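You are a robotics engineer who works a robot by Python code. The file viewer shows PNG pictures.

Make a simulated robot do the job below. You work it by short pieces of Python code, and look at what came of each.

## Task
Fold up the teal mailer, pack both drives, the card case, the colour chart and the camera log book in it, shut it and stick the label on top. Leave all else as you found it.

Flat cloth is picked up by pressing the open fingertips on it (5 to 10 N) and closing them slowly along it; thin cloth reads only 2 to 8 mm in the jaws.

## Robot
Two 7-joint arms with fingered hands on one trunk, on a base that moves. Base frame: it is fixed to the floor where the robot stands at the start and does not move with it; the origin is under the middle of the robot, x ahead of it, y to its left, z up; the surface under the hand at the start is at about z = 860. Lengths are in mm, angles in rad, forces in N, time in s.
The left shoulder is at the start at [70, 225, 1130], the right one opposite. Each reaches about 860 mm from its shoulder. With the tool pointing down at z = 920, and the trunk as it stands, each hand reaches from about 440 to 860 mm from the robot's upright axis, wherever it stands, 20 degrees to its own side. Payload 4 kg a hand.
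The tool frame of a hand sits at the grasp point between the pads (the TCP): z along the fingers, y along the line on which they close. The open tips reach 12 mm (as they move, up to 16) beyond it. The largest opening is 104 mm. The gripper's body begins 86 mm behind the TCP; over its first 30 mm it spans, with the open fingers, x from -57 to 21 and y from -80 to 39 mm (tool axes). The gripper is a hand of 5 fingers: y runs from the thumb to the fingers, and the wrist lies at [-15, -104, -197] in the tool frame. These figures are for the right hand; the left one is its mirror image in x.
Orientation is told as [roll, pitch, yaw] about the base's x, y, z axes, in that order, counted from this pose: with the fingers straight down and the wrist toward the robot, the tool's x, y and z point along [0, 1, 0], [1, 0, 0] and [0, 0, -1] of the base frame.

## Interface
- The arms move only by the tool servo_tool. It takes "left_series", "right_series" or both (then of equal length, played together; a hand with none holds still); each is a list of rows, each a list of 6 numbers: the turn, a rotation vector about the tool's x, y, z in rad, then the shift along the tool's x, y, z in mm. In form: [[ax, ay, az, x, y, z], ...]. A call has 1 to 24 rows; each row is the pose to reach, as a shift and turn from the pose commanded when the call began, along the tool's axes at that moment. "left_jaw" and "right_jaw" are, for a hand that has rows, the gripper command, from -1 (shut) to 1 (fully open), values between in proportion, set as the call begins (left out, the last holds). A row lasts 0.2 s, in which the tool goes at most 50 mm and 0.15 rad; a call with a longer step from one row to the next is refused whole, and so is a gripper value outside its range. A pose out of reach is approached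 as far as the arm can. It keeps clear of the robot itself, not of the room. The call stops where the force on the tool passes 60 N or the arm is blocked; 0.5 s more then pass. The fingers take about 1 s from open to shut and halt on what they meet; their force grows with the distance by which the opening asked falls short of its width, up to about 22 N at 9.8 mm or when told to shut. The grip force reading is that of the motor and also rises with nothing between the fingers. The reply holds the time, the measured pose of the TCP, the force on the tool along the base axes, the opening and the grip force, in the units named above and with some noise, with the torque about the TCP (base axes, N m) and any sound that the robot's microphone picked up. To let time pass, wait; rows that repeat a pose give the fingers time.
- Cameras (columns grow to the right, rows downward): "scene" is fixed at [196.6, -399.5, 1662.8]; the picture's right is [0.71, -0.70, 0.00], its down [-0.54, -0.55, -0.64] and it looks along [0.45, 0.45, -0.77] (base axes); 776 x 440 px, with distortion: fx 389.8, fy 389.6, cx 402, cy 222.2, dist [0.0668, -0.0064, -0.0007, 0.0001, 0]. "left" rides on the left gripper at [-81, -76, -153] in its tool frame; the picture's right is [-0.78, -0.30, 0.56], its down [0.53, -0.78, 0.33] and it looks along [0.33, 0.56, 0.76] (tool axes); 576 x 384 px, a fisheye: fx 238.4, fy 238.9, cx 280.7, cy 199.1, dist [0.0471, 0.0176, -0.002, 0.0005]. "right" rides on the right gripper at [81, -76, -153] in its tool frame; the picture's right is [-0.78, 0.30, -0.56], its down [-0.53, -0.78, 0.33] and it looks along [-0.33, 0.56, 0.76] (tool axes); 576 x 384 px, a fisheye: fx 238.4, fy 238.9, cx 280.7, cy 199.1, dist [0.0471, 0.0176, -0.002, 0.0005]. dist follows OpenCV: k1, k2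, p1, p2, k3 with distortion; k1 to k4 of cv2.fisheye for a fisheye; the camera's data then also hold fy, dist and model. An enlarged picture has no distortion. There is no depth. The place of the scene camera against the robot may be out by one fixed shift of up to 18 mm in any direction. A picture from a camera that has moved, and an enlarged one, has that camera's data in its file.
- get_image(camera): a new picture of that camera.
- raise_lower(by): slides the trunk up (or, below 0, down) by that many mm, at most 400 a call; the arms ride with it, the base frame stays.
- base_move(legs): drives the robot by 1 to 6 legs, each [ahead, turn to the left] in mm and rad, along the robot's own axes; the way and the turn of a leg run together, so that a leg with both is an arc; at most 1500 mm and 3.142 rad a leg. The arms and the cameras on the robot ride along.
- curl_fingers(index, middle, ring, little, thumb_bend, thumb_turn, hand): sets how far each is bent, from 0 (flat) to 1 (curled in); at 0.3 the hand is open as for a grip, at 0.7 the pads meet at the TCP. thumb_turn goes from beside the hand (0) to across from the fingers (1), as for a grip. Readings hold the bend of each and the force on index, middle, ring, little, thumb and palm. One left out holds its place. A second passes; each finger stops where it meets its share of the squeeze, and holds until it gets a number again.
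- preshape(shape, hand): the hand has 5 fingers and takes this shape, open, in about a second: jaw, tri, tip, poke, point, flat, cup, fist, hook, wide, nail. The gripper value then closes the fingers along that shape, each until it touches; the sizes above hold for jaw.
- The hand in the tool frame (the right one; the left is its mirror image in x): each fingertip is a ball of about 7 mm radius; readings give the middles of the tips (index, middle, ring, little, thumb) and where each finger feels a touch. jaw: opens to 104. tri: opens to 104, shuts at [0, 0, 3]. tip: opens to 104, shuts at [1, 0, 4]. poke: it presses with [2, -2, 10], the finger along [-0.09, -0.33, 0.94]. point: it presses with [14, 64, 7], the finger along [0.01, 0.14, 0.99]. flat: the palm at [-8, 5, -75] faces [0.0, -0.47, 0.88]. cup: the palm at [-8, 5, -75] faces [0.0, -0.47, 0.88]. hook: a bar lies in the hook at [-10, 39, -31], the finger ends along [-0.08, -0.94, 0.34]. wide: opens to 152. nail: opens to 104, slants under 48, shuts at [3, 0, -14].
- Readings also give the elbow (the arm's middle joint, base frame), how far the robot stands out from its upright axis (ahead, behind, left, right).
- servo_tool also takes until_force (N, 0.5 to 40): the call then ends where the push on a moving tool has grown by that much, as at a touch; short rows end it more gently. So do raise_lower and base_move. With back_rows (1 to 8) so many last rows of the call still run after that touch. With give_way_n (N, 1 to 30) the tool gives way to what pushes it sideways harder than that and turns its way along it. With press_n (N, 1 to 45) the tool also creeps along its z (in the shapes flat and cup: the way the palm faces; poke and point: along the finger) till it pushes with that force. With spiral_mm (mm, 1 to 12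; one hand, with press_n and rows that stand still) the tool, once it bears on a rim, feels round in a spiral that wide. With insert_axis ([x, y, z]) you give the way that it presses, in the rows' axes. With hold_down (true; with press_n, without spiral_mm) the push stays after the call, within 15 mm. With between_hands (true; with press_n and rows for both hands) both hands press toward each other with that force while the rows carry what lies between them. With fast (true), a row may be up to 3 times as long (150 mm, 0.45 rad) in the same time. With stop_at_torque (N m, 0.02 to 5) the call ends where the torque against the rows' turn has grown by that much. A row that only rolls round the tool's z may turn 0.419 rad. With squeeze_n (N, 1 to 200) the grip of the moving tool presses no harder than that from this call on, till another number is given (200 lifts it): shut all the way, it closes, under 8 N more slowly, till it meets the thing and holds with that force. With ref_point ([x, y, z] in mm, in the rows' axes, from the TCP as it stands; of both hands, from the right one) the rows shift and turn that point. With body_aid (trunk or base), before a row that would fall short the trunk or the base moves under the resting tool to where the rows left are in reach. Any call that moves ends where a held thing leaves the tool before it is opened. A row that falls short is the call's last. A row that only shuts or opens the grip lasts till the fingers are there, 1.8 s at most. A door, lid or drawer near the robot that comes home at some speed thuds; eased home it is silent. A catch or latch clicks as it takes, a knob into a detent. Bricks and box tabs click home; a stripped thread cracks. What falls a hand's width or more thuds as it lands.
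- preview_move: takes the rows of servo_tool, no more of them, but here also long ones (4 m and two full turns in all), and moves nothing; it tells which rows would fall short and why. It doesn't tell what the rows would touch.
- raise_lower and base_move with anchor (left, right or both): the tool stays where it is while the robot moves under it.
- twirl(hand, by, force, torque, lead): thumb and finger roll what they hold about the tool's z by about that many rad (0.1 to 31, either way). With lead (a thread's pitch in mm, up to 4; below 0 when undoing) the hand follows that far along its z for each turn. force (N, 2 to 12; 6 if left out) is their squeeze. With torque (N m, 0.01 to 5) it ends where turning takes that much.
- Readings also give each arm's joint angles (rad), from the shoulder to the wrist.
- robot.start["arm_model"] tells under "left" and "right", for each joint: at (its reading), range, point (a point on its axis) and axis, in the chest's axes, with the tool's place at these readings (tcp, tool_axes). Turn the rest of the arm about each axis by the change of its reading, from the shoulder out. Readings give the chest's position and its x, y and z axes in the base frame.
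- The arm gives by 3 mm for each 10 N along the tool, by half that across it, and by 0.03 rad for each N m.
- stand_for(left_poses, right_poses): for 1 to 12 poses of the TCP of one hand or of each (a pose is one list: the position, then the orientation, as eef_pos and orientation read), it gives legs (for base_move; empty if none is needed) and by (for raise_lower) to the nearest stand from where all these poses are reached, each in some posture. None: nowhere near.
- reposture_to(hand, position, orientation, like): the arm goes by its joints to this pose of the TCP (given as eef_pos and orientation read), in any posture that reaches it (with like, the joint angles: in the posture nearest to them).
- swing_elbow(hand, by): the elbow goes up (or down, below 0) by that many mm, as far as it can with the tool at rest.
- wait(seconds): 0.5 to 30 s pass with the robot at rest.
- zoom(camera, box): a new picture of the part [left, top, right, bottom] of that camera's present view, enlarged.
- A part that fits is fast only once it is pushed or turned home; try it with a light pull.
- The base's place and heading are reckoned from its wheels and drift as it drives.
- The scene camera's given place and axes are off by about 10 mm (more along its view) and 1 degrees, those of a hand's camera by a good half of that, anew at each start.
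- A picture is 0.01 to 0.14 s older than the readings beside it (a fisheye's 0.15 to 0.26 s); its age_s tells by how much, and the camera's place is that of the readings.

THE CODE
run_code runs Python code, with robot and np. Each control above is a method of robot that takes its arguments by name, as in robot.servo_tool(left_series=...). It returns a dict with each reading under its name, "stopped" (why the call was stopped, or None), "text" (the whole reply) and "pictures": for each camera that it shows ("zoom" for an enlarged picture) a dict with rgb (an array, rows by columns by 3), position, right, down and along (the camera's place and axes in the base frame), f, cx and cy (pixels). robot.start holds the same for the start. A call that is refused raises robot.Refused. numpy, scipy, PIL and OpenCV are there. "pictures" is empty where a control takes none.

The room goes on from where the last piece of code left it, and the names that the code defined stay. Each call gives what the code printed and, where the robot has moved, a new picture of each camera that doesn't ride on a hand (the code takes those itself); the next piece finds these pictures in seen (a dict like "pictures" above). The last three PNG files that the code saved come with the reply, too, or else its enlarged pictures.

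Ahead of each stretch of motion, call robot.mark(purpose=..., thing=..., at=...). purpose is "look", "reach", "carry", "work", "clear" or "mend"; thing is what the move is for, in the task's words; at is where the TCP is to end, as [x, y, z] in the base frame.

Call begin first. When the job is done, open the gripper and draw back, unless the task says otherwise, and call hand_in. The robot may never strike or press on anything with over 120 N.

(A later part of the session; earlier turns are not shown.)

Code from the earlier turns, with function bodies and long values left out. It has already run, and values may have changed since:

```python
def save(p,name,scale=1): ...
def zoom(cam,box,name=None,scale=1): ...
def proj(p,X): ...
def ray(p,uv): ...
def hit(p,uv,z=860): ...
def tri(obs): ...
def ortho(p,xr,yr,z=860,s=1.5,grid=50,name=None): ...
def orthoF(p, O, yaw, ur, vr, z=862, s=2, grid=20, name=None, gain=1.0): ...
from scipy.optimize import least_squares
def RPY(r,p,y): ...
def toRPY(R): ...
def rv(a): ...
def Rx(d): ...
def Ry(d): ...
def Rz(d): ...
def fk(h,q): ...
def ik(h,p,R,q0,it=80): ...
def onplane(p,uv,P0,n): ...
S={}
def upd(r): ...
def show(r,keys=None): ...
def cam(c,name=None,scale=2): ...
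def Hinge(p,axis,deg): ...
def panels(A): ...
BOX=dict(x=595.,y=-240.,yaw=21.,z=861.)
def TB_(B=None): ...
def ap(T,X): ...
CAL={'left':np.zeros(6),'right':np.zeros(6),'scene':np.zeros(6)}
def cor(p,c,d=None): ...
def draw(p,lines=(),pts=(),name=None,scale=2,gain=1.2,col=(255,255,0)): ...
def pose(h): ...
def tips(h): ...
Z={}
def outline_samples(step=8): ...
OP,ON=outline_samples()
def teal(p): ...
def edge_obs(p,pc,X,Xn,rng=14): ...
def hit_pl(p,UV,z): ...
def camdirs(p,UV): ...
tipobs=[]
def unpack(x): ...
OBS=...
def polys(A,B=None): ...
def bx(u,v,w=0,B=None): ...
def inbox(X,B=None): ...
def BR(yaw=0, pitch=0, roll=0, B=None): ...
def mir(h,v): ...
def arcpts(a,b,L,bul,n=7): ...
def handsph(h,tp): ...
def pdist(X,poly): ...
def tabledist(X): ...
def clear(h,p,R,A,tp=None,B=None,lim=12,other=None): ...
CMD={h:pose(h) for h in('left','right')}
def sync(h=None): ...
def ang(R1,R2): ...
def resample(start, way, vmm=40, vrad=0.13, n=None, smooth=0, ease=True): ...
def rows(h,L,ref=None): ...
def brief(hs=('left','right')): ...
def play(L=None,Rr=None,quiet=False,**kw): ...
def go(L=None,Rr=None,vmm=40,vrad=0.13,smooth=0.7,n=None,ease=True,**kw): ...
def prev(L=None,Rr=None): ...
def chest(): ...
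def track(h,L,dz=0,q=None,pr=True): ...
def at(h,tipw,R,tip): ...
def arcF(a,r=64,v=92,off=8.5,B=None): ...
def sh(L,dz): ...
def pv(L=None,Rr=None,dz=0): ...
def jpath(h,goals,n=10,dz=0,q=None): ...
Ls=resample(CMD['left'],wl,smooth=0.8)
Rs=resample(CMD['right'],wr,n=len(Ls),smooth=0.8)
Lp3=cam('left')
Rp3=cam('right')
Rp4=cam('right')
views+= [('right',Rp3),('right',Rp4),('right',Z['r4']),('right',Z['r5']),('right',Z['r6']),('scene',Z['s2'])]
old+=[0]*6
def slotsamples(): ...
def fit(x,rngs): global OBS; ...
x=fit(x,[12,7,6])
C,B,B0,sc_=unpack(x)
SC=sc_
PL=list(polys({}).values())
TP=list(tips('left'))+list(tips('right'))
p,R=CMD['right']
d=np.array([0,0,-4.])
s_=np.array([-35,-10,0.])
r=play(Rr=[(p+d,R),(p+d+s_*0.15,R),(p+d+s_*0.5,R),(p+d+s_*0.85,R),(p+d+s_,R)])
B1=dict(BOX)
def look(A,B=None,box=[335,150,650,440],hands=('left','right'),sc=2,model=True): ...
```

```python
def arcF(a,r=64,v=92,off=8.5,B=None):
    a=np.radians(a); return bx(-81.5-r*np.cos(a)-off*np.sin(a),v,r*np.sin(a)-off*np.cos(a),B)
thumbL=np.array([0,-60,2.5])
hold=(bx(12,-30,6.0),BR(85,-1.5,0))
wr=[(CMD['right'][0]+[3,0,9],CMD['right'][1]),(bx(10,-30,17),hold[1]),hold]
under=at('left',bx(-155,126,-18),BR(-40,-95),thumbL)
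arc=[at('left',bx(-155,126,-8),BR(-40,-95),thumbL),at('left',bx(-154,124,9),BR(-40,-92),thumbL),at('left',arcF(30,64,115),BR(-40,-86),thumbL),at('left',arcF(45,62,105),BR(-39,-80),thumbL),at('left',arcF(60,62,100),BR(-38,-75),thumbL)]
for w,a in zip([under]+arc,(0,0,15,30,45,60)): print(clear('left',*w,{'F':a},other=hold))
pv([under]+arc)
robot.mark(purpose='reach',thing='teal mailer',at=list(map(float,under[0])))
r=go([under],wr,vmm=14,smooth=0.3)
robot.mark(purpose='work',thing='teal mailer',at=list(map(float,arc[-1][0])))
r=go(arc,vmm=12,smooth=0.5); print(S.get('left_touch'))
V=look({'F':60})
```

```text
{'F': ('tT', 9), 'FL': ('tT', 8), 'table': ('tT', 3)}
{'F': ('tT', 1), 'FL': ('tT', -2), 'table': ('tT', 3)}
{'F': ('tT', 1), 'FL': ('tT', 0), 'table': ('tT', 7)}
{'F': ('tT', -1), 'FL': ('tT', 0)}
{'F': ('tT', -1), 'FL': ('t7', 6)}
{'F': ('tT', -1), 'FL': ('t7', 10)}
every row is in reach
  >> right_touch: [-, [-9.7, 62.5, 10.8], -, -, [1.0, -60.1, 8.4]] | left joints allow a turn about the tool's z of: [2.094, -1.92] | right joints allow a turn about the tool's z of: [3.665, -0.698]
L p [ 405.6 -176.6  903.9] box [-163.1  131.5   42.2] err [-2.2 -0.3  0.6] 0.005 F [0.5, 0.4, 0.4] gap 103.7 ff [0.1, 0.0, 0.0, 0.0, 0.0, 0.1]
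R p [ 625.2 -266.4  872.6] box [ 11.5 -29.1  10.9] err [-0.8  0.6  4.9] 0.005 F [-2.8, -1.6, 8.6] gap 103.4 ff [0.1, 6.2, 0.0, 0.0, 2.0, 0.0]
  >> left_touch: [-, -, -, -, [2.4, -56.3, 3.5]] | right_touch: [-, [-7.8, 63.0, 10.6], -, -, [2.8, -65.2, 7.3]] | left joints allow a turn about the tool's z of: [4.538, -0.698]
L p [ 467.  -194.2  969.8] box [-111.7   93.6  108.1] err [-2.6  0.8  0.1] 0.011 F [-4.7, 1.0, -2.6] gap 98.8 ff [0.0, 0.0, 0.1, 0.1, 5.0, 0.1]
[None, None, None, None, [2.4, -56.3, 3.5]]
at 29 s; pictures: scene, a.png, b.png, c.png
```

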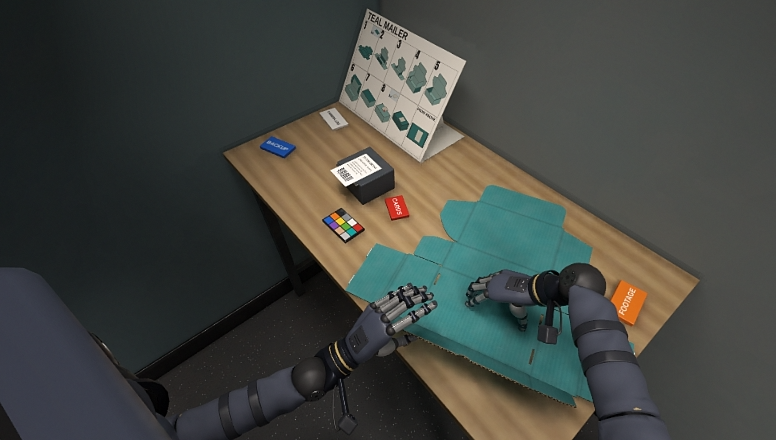

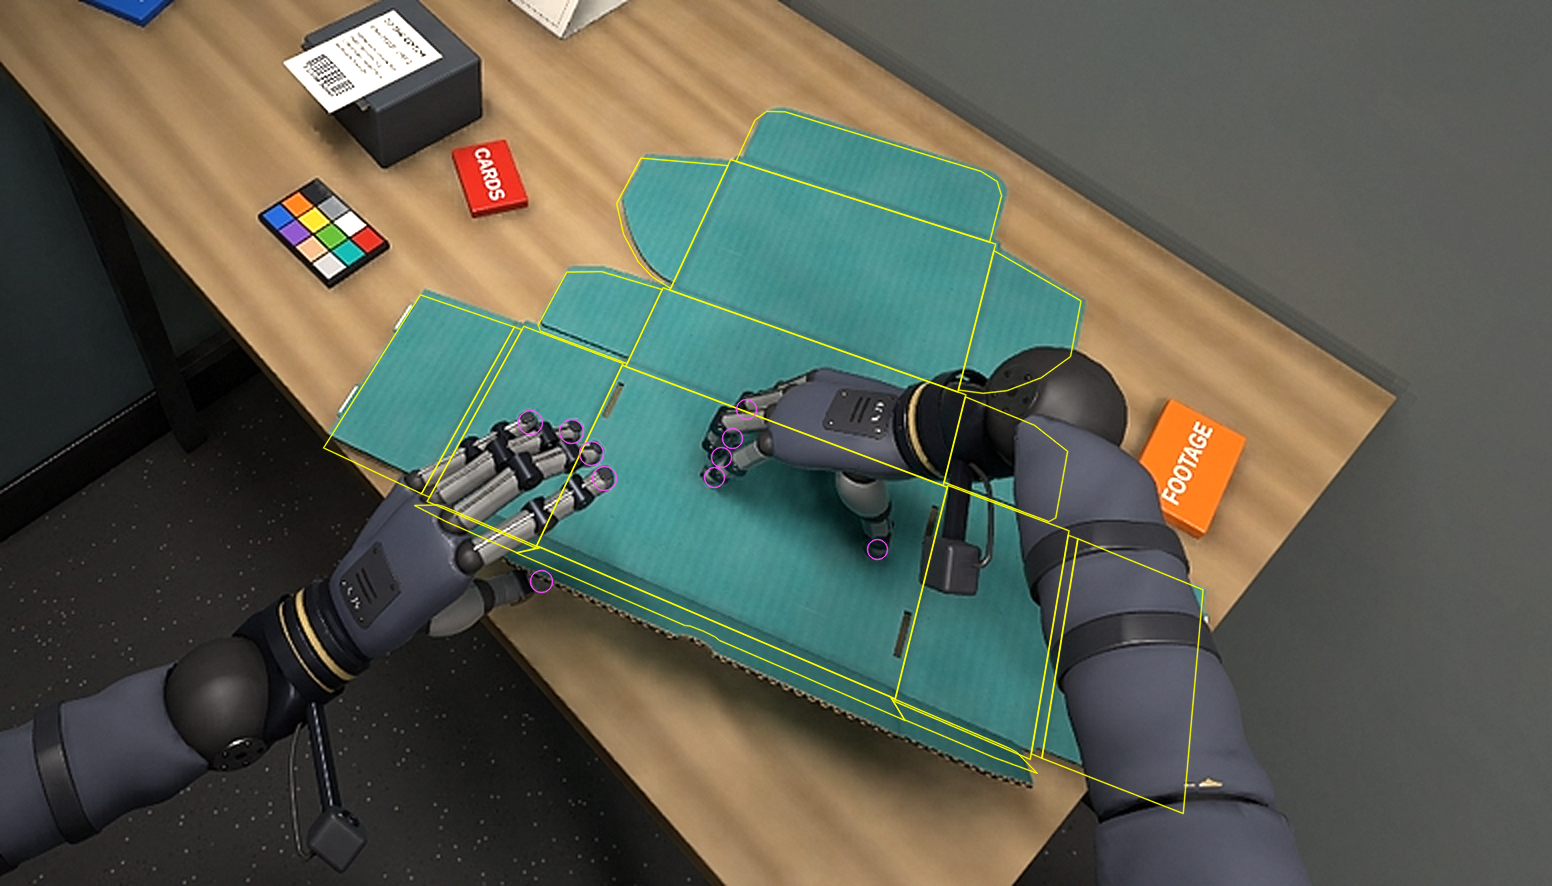

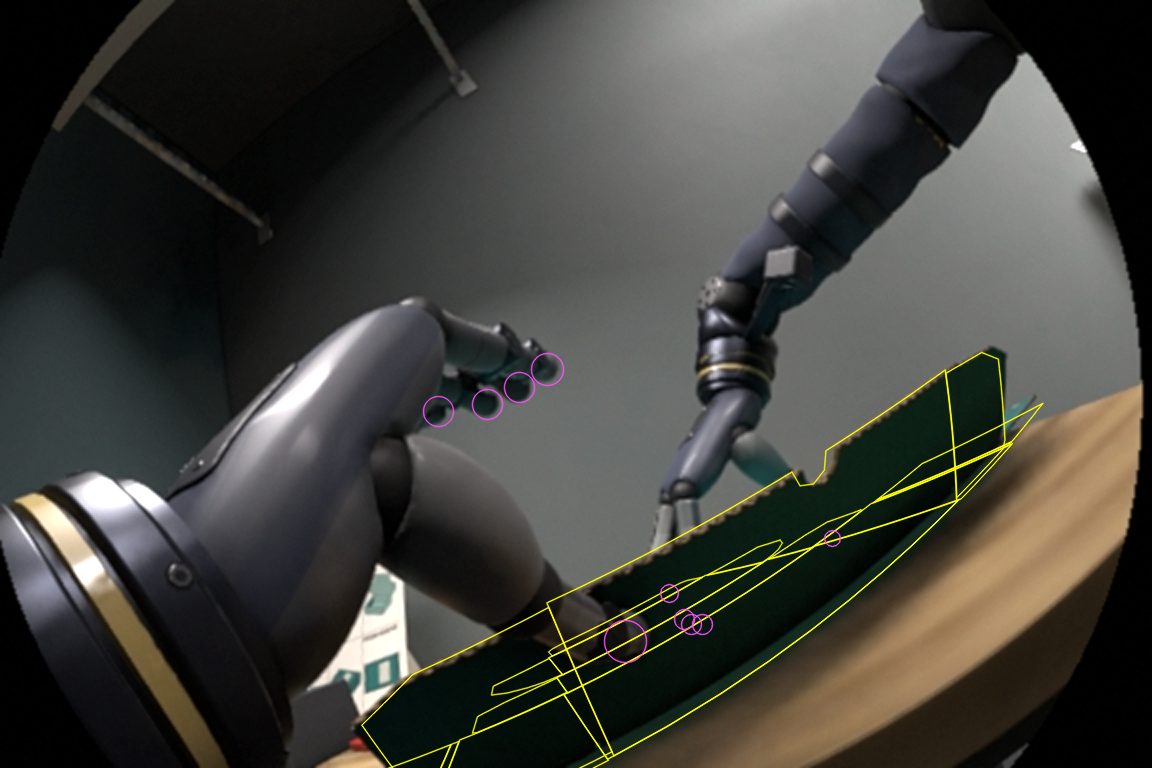

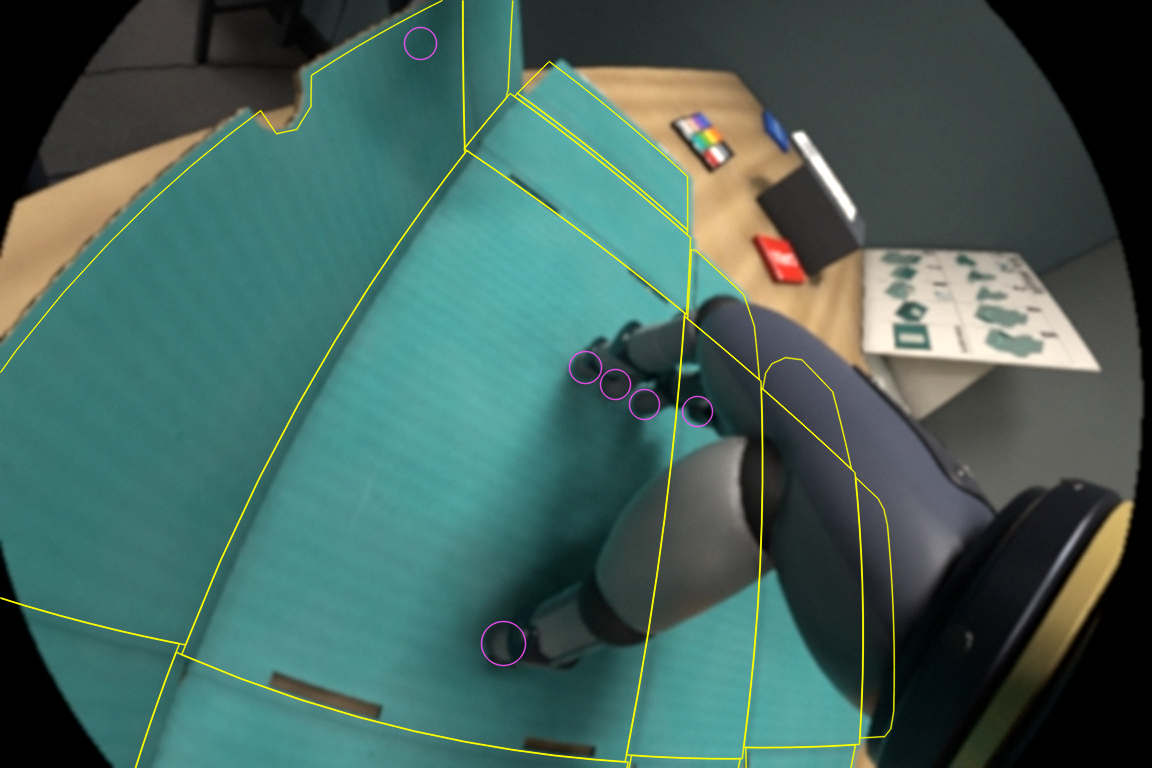

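```python
print(S['left_fingertips'][4],S['right_finger forces'],S['right_wrist_force'])
BOX['x']+=4; BOX['y']+=1
p,R=CMD['right']; hold=(p+[0,0,-5],R)
arc=[at('left',arcF(a,66,v,7),BR(-36,pt),thumbL) for a,v,pt in((70,96,-72),(82,90,-68),(95,85,-65))]
robot.mark(purpose='work',thing='teal mailer',at=list(map(float,arc[-1][0])))
Ls=[CMD['left']]+resample(CMD['left'],arc,vmm=12,smooth=0.5)
r=play(Ls,[hold]); print(S['left_fingertips'][4])
arc=[at('left',arcF(a,66,v,7),BR(-36,pt),thumbL) for a,v,pt in((105,83,-62),(115,81,-59),(125,80,-56))]
robot.mark(purpose='work',thing='teal mailer',at=list(map(float,arc[-1][0])))
r=go(arc,vmm=12,smooth=0.5); print(S['left_fingertips'][4]); brief(['right'])
V=look({'F':120})
```

```text
[-0.3, -61.2, 1.4] [0.1, 6.7, 0.1, 0.0, 5.9, 0.0] [3.3, -0.8, 12.7]
  >> left_touch: [-, -, -, -, [2.5, -56.7, 6.2]] | right_touch: [-, [-7.4, 60.7, 11.2], -, -, [2.8, -64.0, 8.1]] | left joints allow a turn about the tool's z of: [4.014, -0.349] | right joints allow a turn about the tool's z of: [2.094, -0.698]
L p [ 521.6 -196.6  986. ] box [-65.4  72.8 124.3] err [-1.8  0.8  2.5] 0.006 F [-3.8, 0.5, -0.8] gap 95.9 ff [0.1, 0.1, 0.1, 0.0, 3.3, 0.1]
R p [ 627.4 -265.6  872.4] box [  9.7 -28.7  10.7] err [1.4 1.4 9.7] 0.015 F [2.3, -1.4, 16.9] gap 94.9 ff [0.0, 9.4, 0.0, 0.1, 7.3, 0.0]
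[0.2, -59.8, 0.5]
  >> left_touch: [-, -, -, -, [4.6, -64.2, 6.5]] | right_touch: [-, [-7.6, 62.2, 10.9], -, -, [3.2, -63.2, 8.1]] | left joints allow a turn about the tool's z of: [2.094, -0.175]
L p [ 562.2 -191.7  974.8] box [-25.7  63.3 113.1] err [-2.3  1.   3.9] 0.007 F [-2.8, -0.5, 1.4] gap 95.7 ff [0.1, 0.0, 0.0, 0.0, 3.5, 0.0]
[-1.1, -57.9, 0.8]
R p [ 627.4 -266.   872.4] box [  9.6 -29.1  10.7] err [1.4 1.  9.7] 0.016 F [2.6, -1.5, 16.4] gap 94.9 ff [0.0, 9.4, 0.0, 0.0, 7.4, 0.0]
at 37 s; pictures: scene, a.png, b.png, c.png
```

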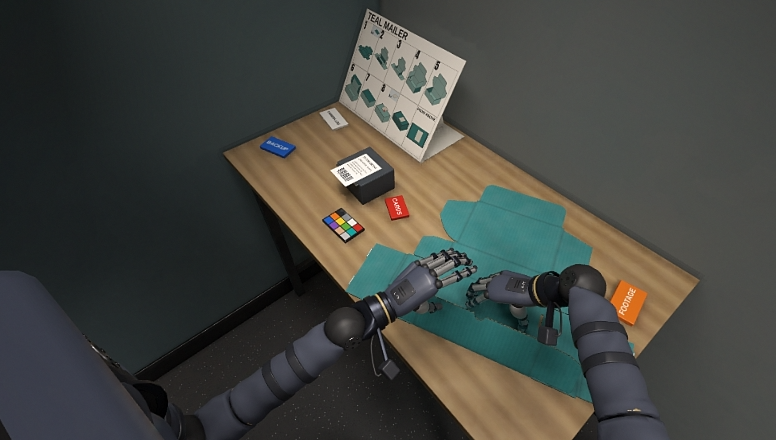

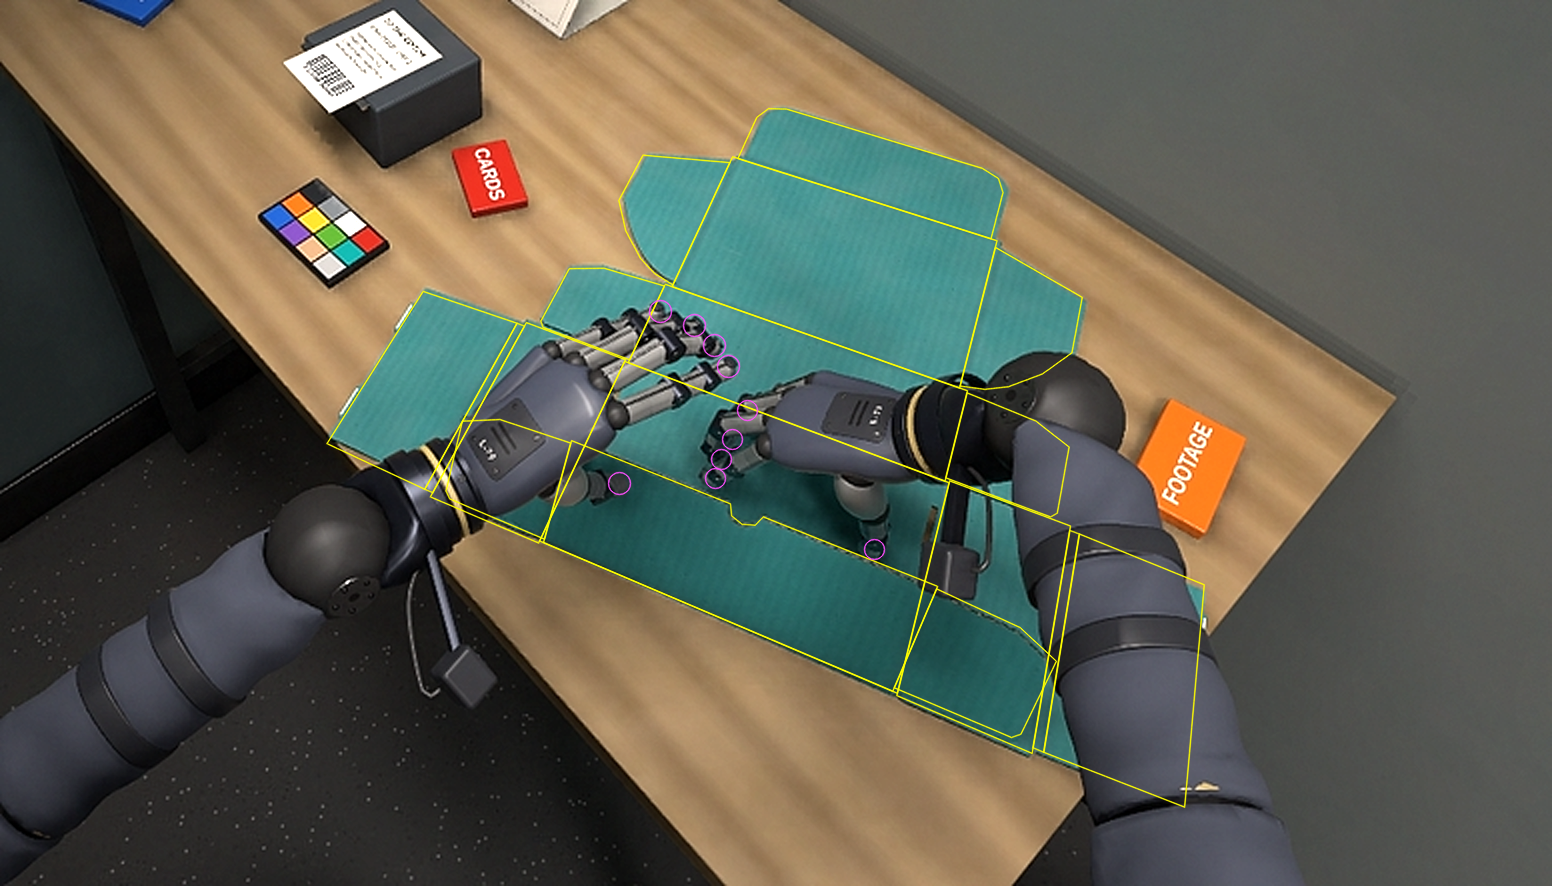

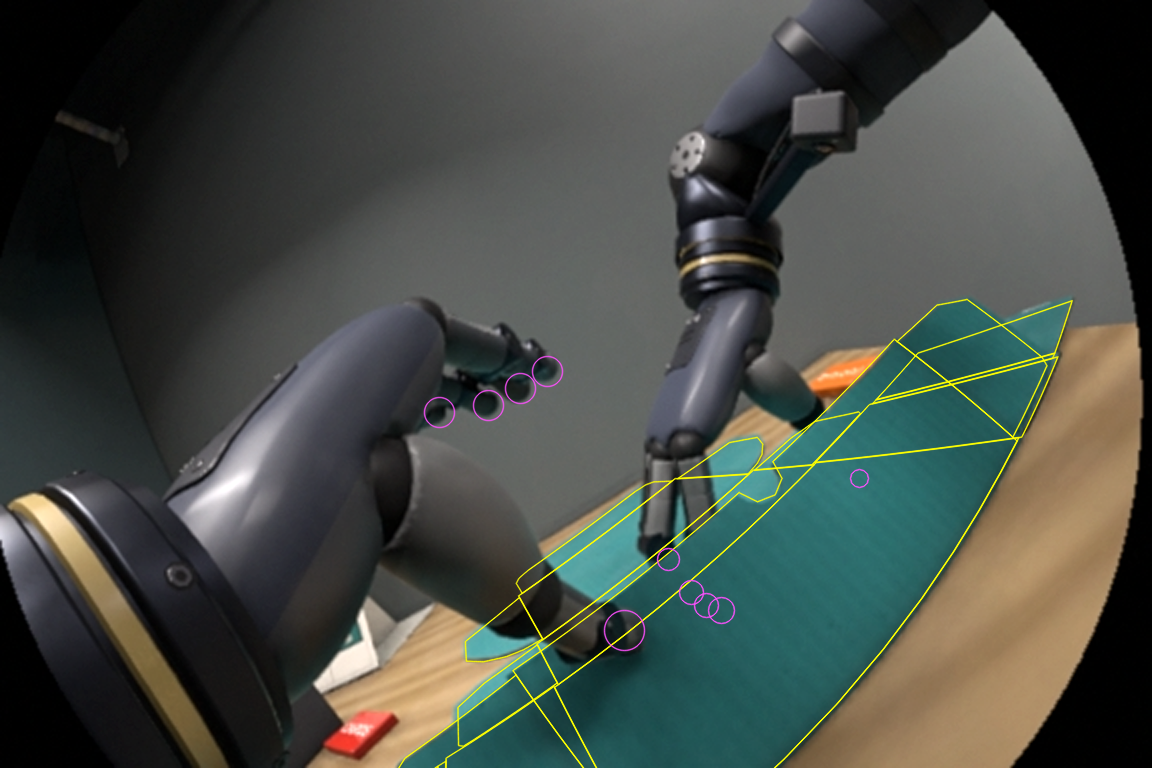

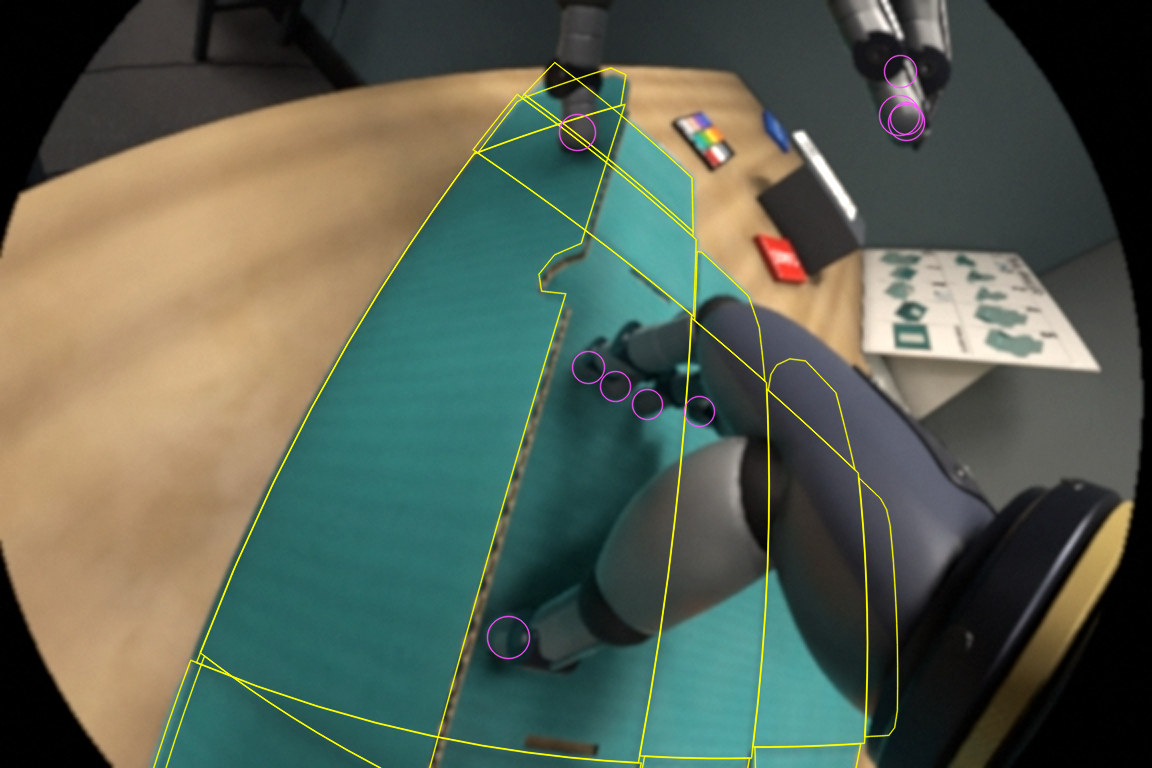

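```python
arc=[at('left',arcF(a,r_,v,7),BR(-38,pt),thumbL) for a,v,pt,r_ in((110,84,-56,67),(95,90,-56,68),(78,100,-55,72))]
robot.mark(purpose='clear',thing='teal mailer',at=list(map(float,arc[-1][0])))
r=go(arc,vmm=15,smooth=0.5)
V=look({'F':90})
```

```text
>> right_touch: [-, [-8.1, 61.4, 12.5], -, -, [3.7, -64.5, 7.6]] | left joints allow a turn about the tool's z of: [2.094, -0.175]
L p [ 508.3 -193.1  982.4] box [-76.7  80.7 120.7] err [0.8 1.  1.1] 0.002 F [-0.5, 0.3, 0.6] gap 97.1 ff [0.0, 0.1, 0.0, 0.0, 0.1, 0.0]
at 43 s; pictures: scene, a.png, b.png, c.png
```

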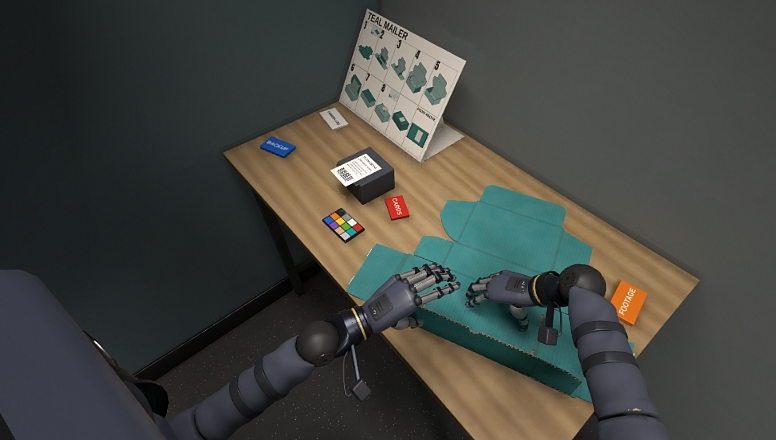

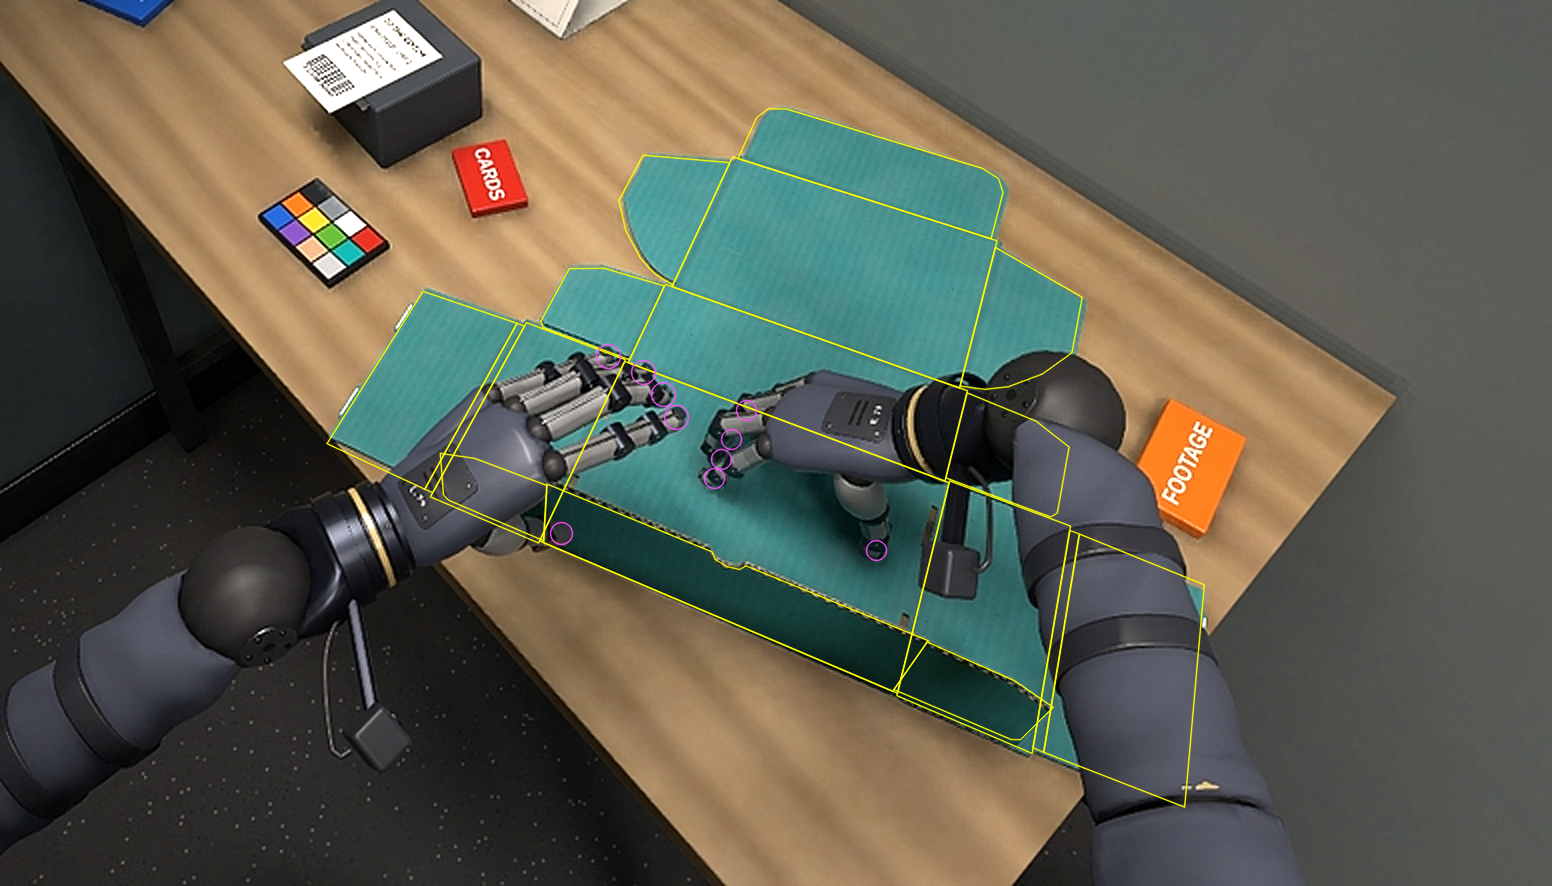

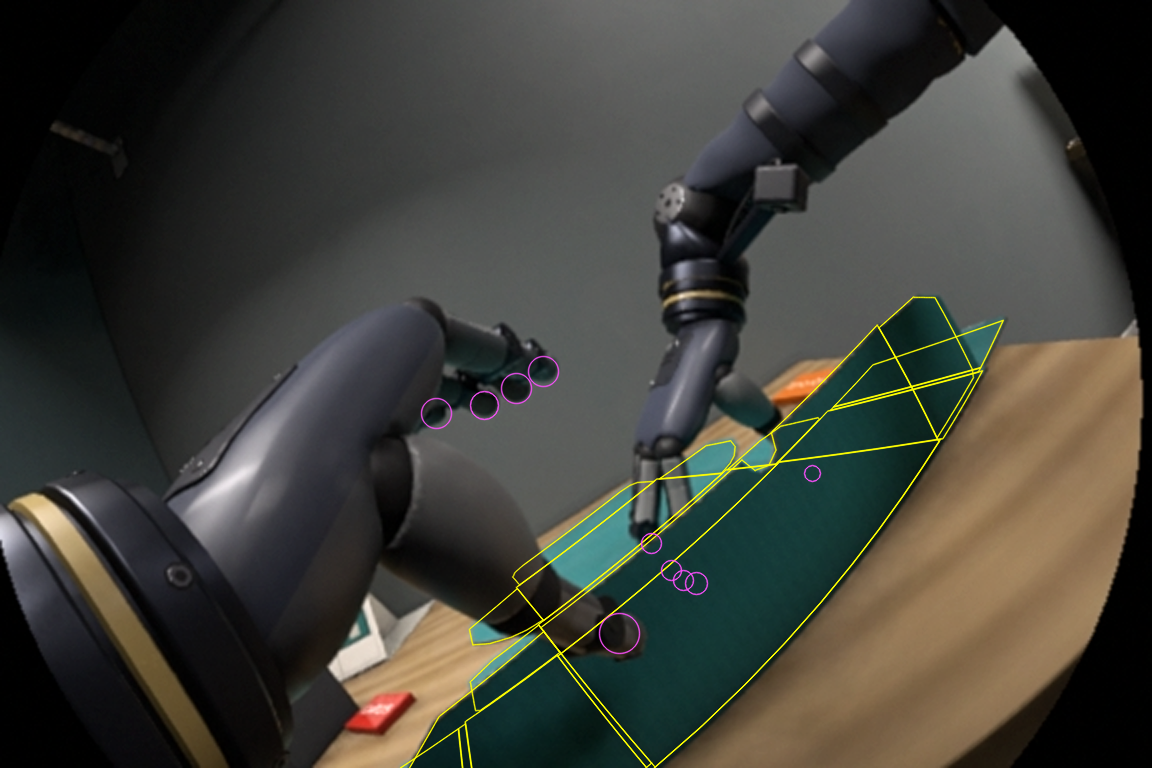

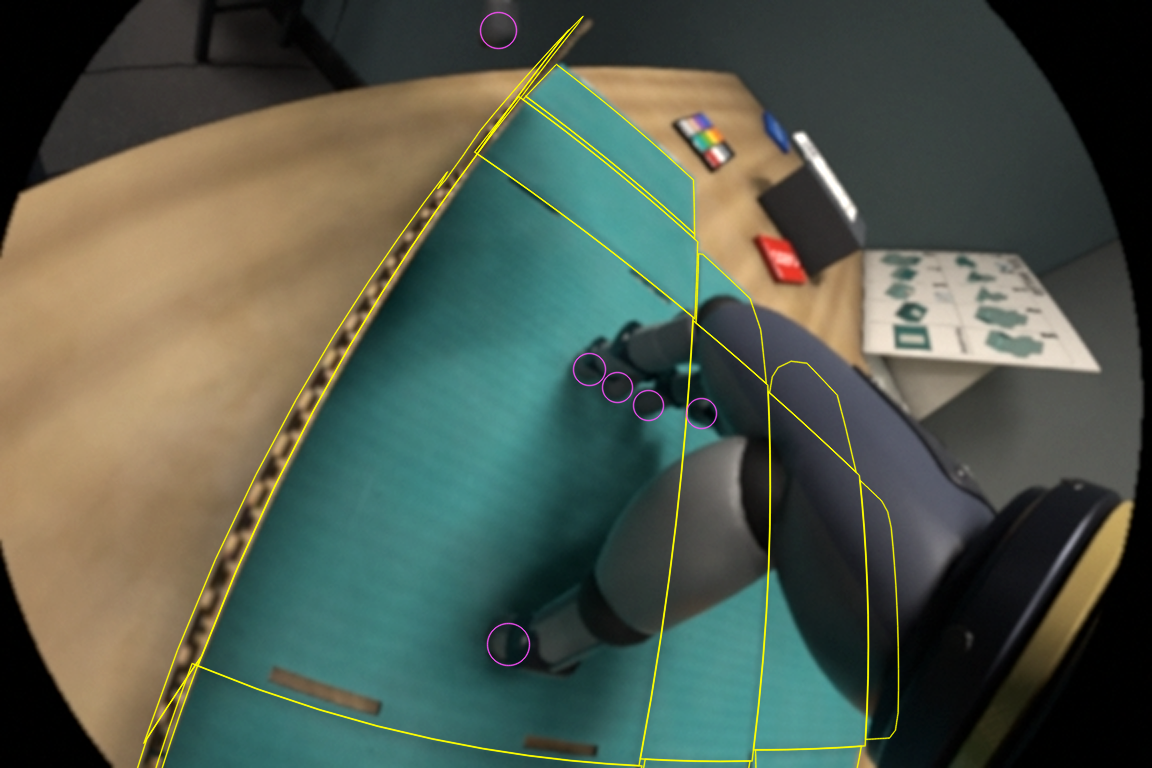

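```python
A={'F':91}
B2=dict(BOX); B2['x']=563.; B2['y']=-252.
gR=(bx(-81.5,5,56),BR(0,-10))
wr=[(bx(5,-30,40),BR(80,-2)),(bx(-25,-20,105),BR(55,-6)),(bx(-75,0,118),BR(10,-10)),(bx(-83,5,90),BR(0,-10)),gR]
# left: back off, up and over to the left of the lid
flat_guess=np.array([-8,104,-22.])
wL=at('left',bx(235,262,75,B2),BR(-62,2),flat_guess)
wl=[(bx(-95,120,150),BR(-42,-48)),(bx(-10,230,185),BR(-52,-22)),(wL[0]+[0,0,60],wL[1])]
Ls=resample(CMD['left'],wl,smooth=0.8); Rs=resample(CMD['right'],wr,vmm=28,smooth=0.7); n=max(len(Ls),len(Rs))
Ls=resample(CMD['left'],wl,smooth=0.8,n=n); Rs=resample(CMD['right'],wr,vmm=28,smooth=0.7,n=n)
for a,b in zip(Ls,Rs): print(inbox(a[0]).round(),clear('left',*a,A,lim=15,other=b),inbox(b[0]).round(),clear('right',*b,A,lim=15))
pv(Ls,Rs)
```

```text
[-81.  91. 128.] {} [  7. -30.  14.] {'base': ('tT', 3), 'table': ('tT', 5)}
[-84. 114. 142.] {} [  3. -29.  38.] {}
[-78. 136. 154.] {} [ -4. -27.  59.] {}
[-65. 158. 162.] {} [-12. -24.  77.] {}
[-48. 180. 169.] {} [-21. -21.  94.] {}
[-31. 202. 175.] {} [-29. -18. 104.] {'F': ('tT', 11)}
[-13. 223. 178.] {} [-37. -15. 108.] {'F': ('tT', 8)}
[  7. 243. 175.] {} [-45. -12. 110.] {'F': ('tT', 13)}
[ 28. 263. 168.] {} [-53.  -9. 112.] {}
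[ 50. 281. 159.] {} [-61.  -6. 114.] {}
[ 71. 300. 150.] {} [-68.  -3. 115.] {}
[ 93. 318. 140.] {} [-75.   1. 110.] {}
[115. 337. 131.] {} [-80.   3.  93.] {}
[136. 355. 121.] {} [-82.   5.  69.] {}
[147. 365. 117.] {} [-81.   5.  56.] {}
every row is in reach
at 45 s; pictures: scene
```

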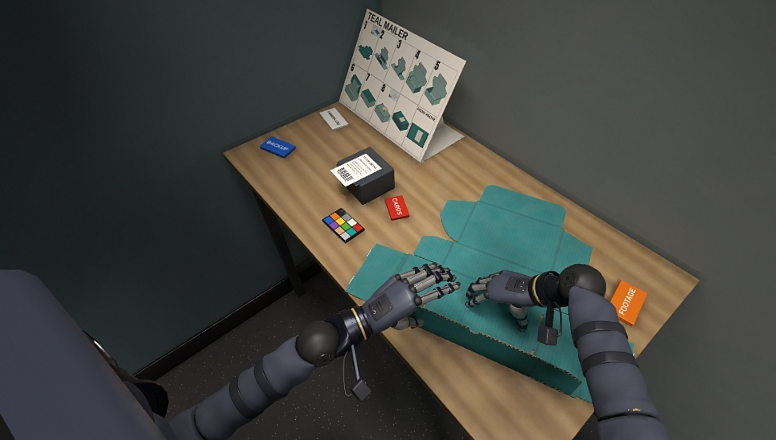

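```python
wr=[(bx(5,-30,40),BR(80,-2)),(bx(-22,-20,115),BR(55,-6)),(bx(-72,0,124),BR(10,-10)),(bx(-83,5,92),BR(0,-10)),gR]
Rs=resample(CMD['right'],wr,vmm=28,smooth=0.7); n=len(Rs); Ls=resample(CMD['left'],wl,smooth=0.8,n=n)
robot.mark(purpose='reach',thing='teal mailer',at=list(map(float,gR[0])))
r=play(Ls,Rs)
r=upd(robot.preshape(shape='flat',hand='left')); print(S['left_fingertips'],S['left_bend'])
V=look(A)
```

```text
>> left joints allow a turn about the tool's z of: [0.524, -2.967] | right joints allow a turn about the tool's z of: [1.047, -4.189]
L p [618.8 152.1 980.3] box [147.1 365.9 118.6] err [-0.4  1.1  2. ] 0.003 F [-0.3, -0.1, -0.6] gap 97.1 ff [0.0, 0.0, 0.1, 0.0, 0.0, 0.0]
R p [ 530.3 -265.3  915.6] box [-81.2   5.4  53.9] err [ 0.2  0.5 -2.1] 0.008 F [-0.5, -0.3, 0.1] gap 103.9 ff [0.0, 0.1, 0.0, 0.0, 0.0, 0.1]
[[-11.5, 93.5, -20.2], [10.5, 104.0, -17.1], [32.8, 92.5, -17.0], [53.3, 72.9, -30.7], [-46.4, 53.3, -44.3]] [0.02, 0.02, 0.05, 0.06, 0.32, 0.09]
at 51 s; pictures: scene, a.png, b.png, c.png
```

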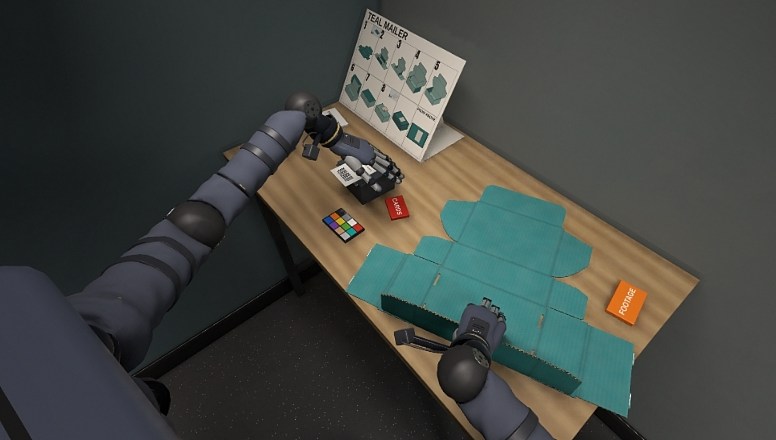

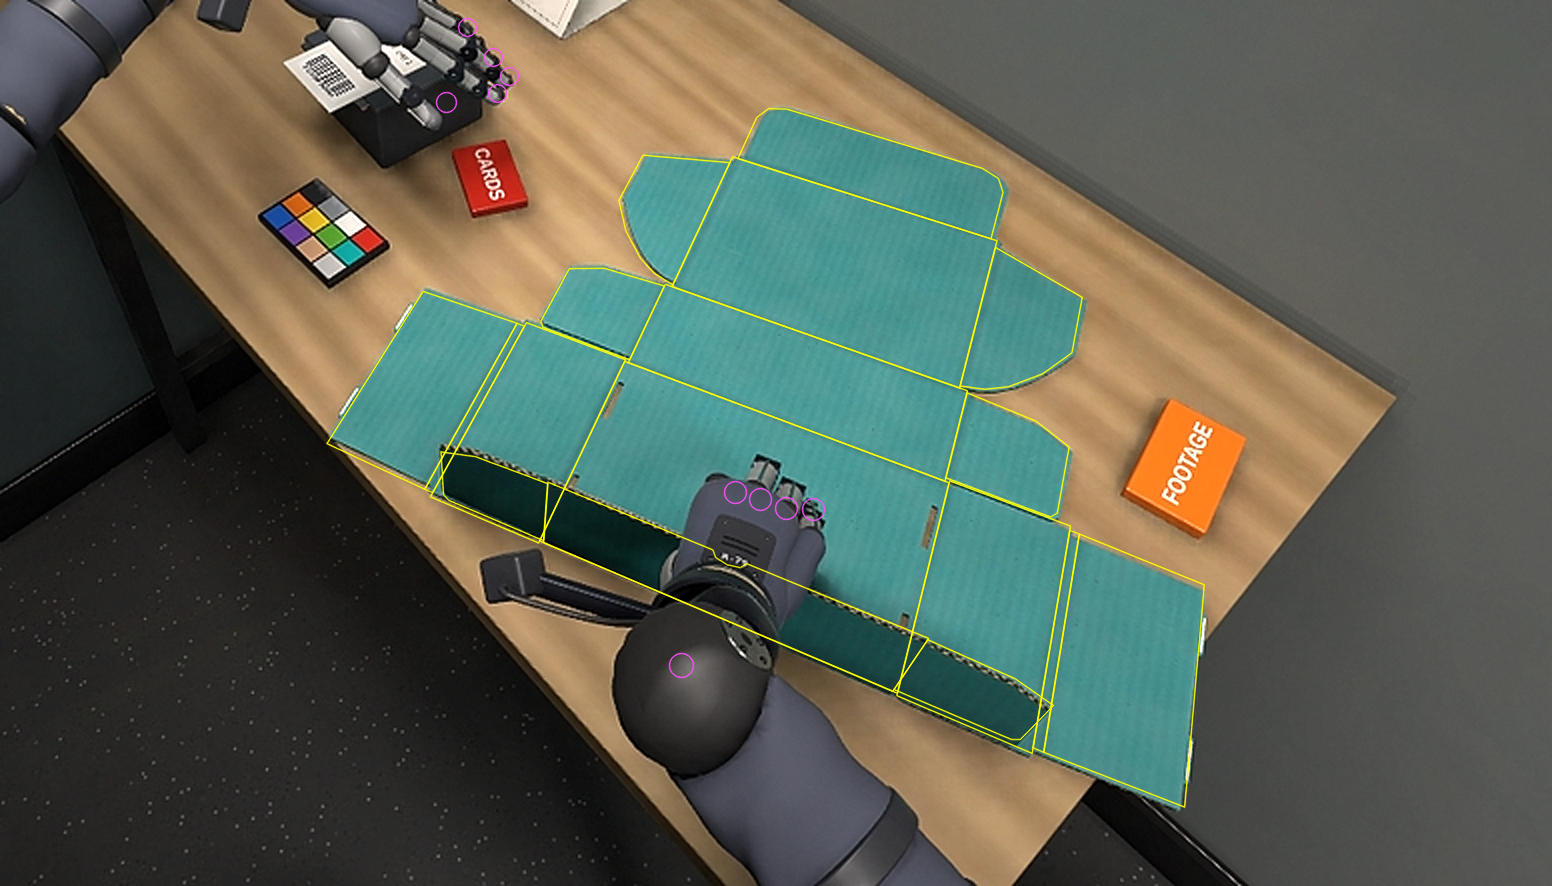

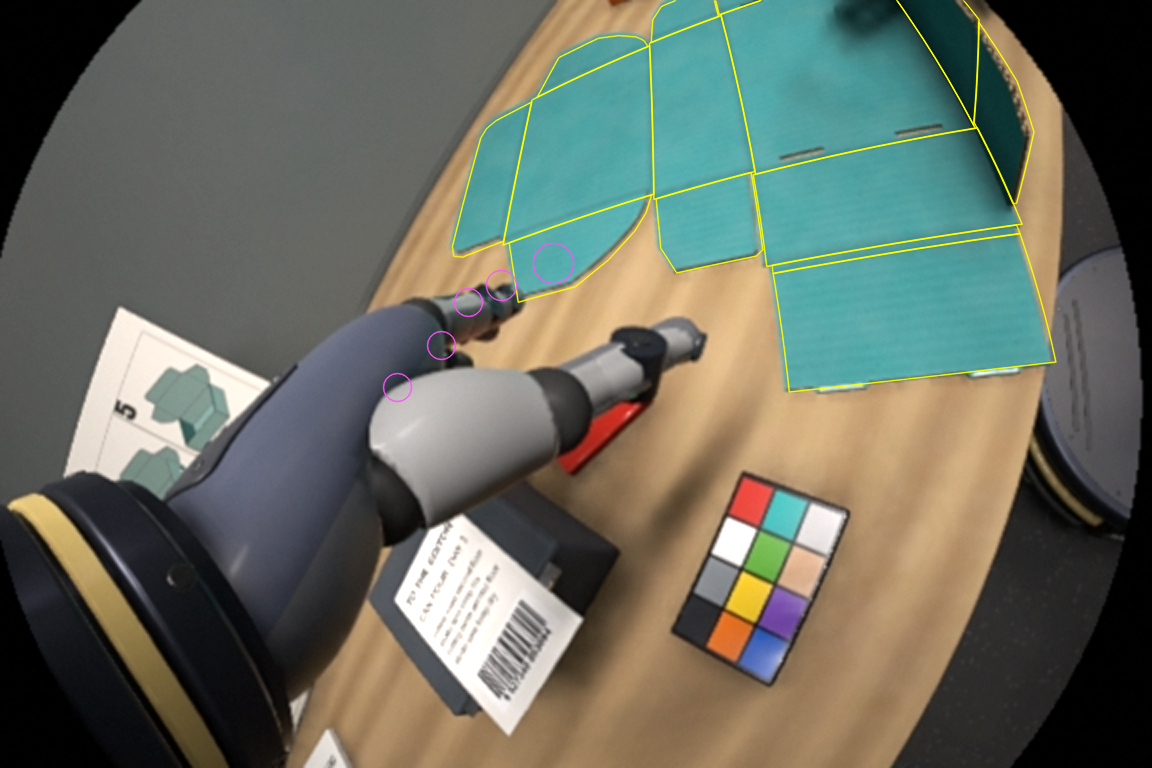

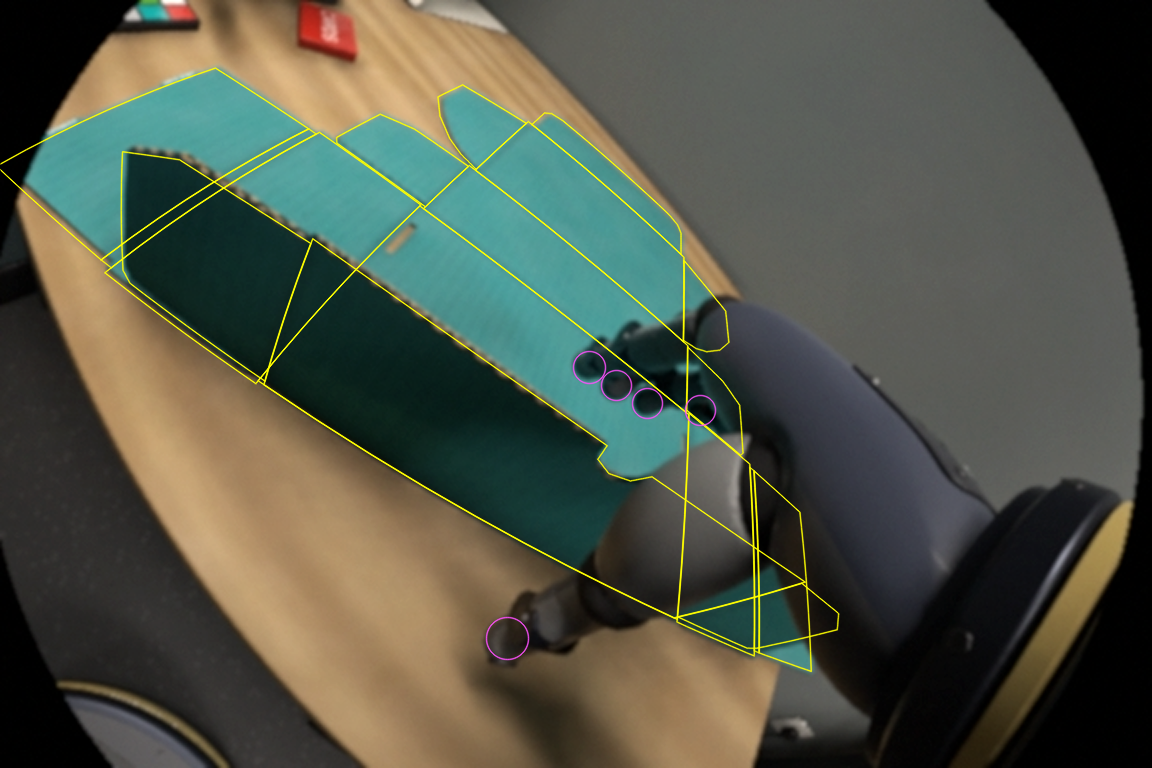

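```python
r=robot.get_image(camera='left'); print(r['text'][:900]); print(r.keys())
if 'left_fingertips' in r: upd(r)
draw(cor(r['pictures']['left'],'left'),[],list(tips('left')),'a.png')
_=draw(cor(zoom('scene',[270,80,430,210]),'scene'),[],list(tips('left')),'b.png',gain=1.5)
```

```text
taken
dict_keys(['stopped', 'text', 'taken', 'pictures'])
at 51 s; pictures: a.png, b.png
```

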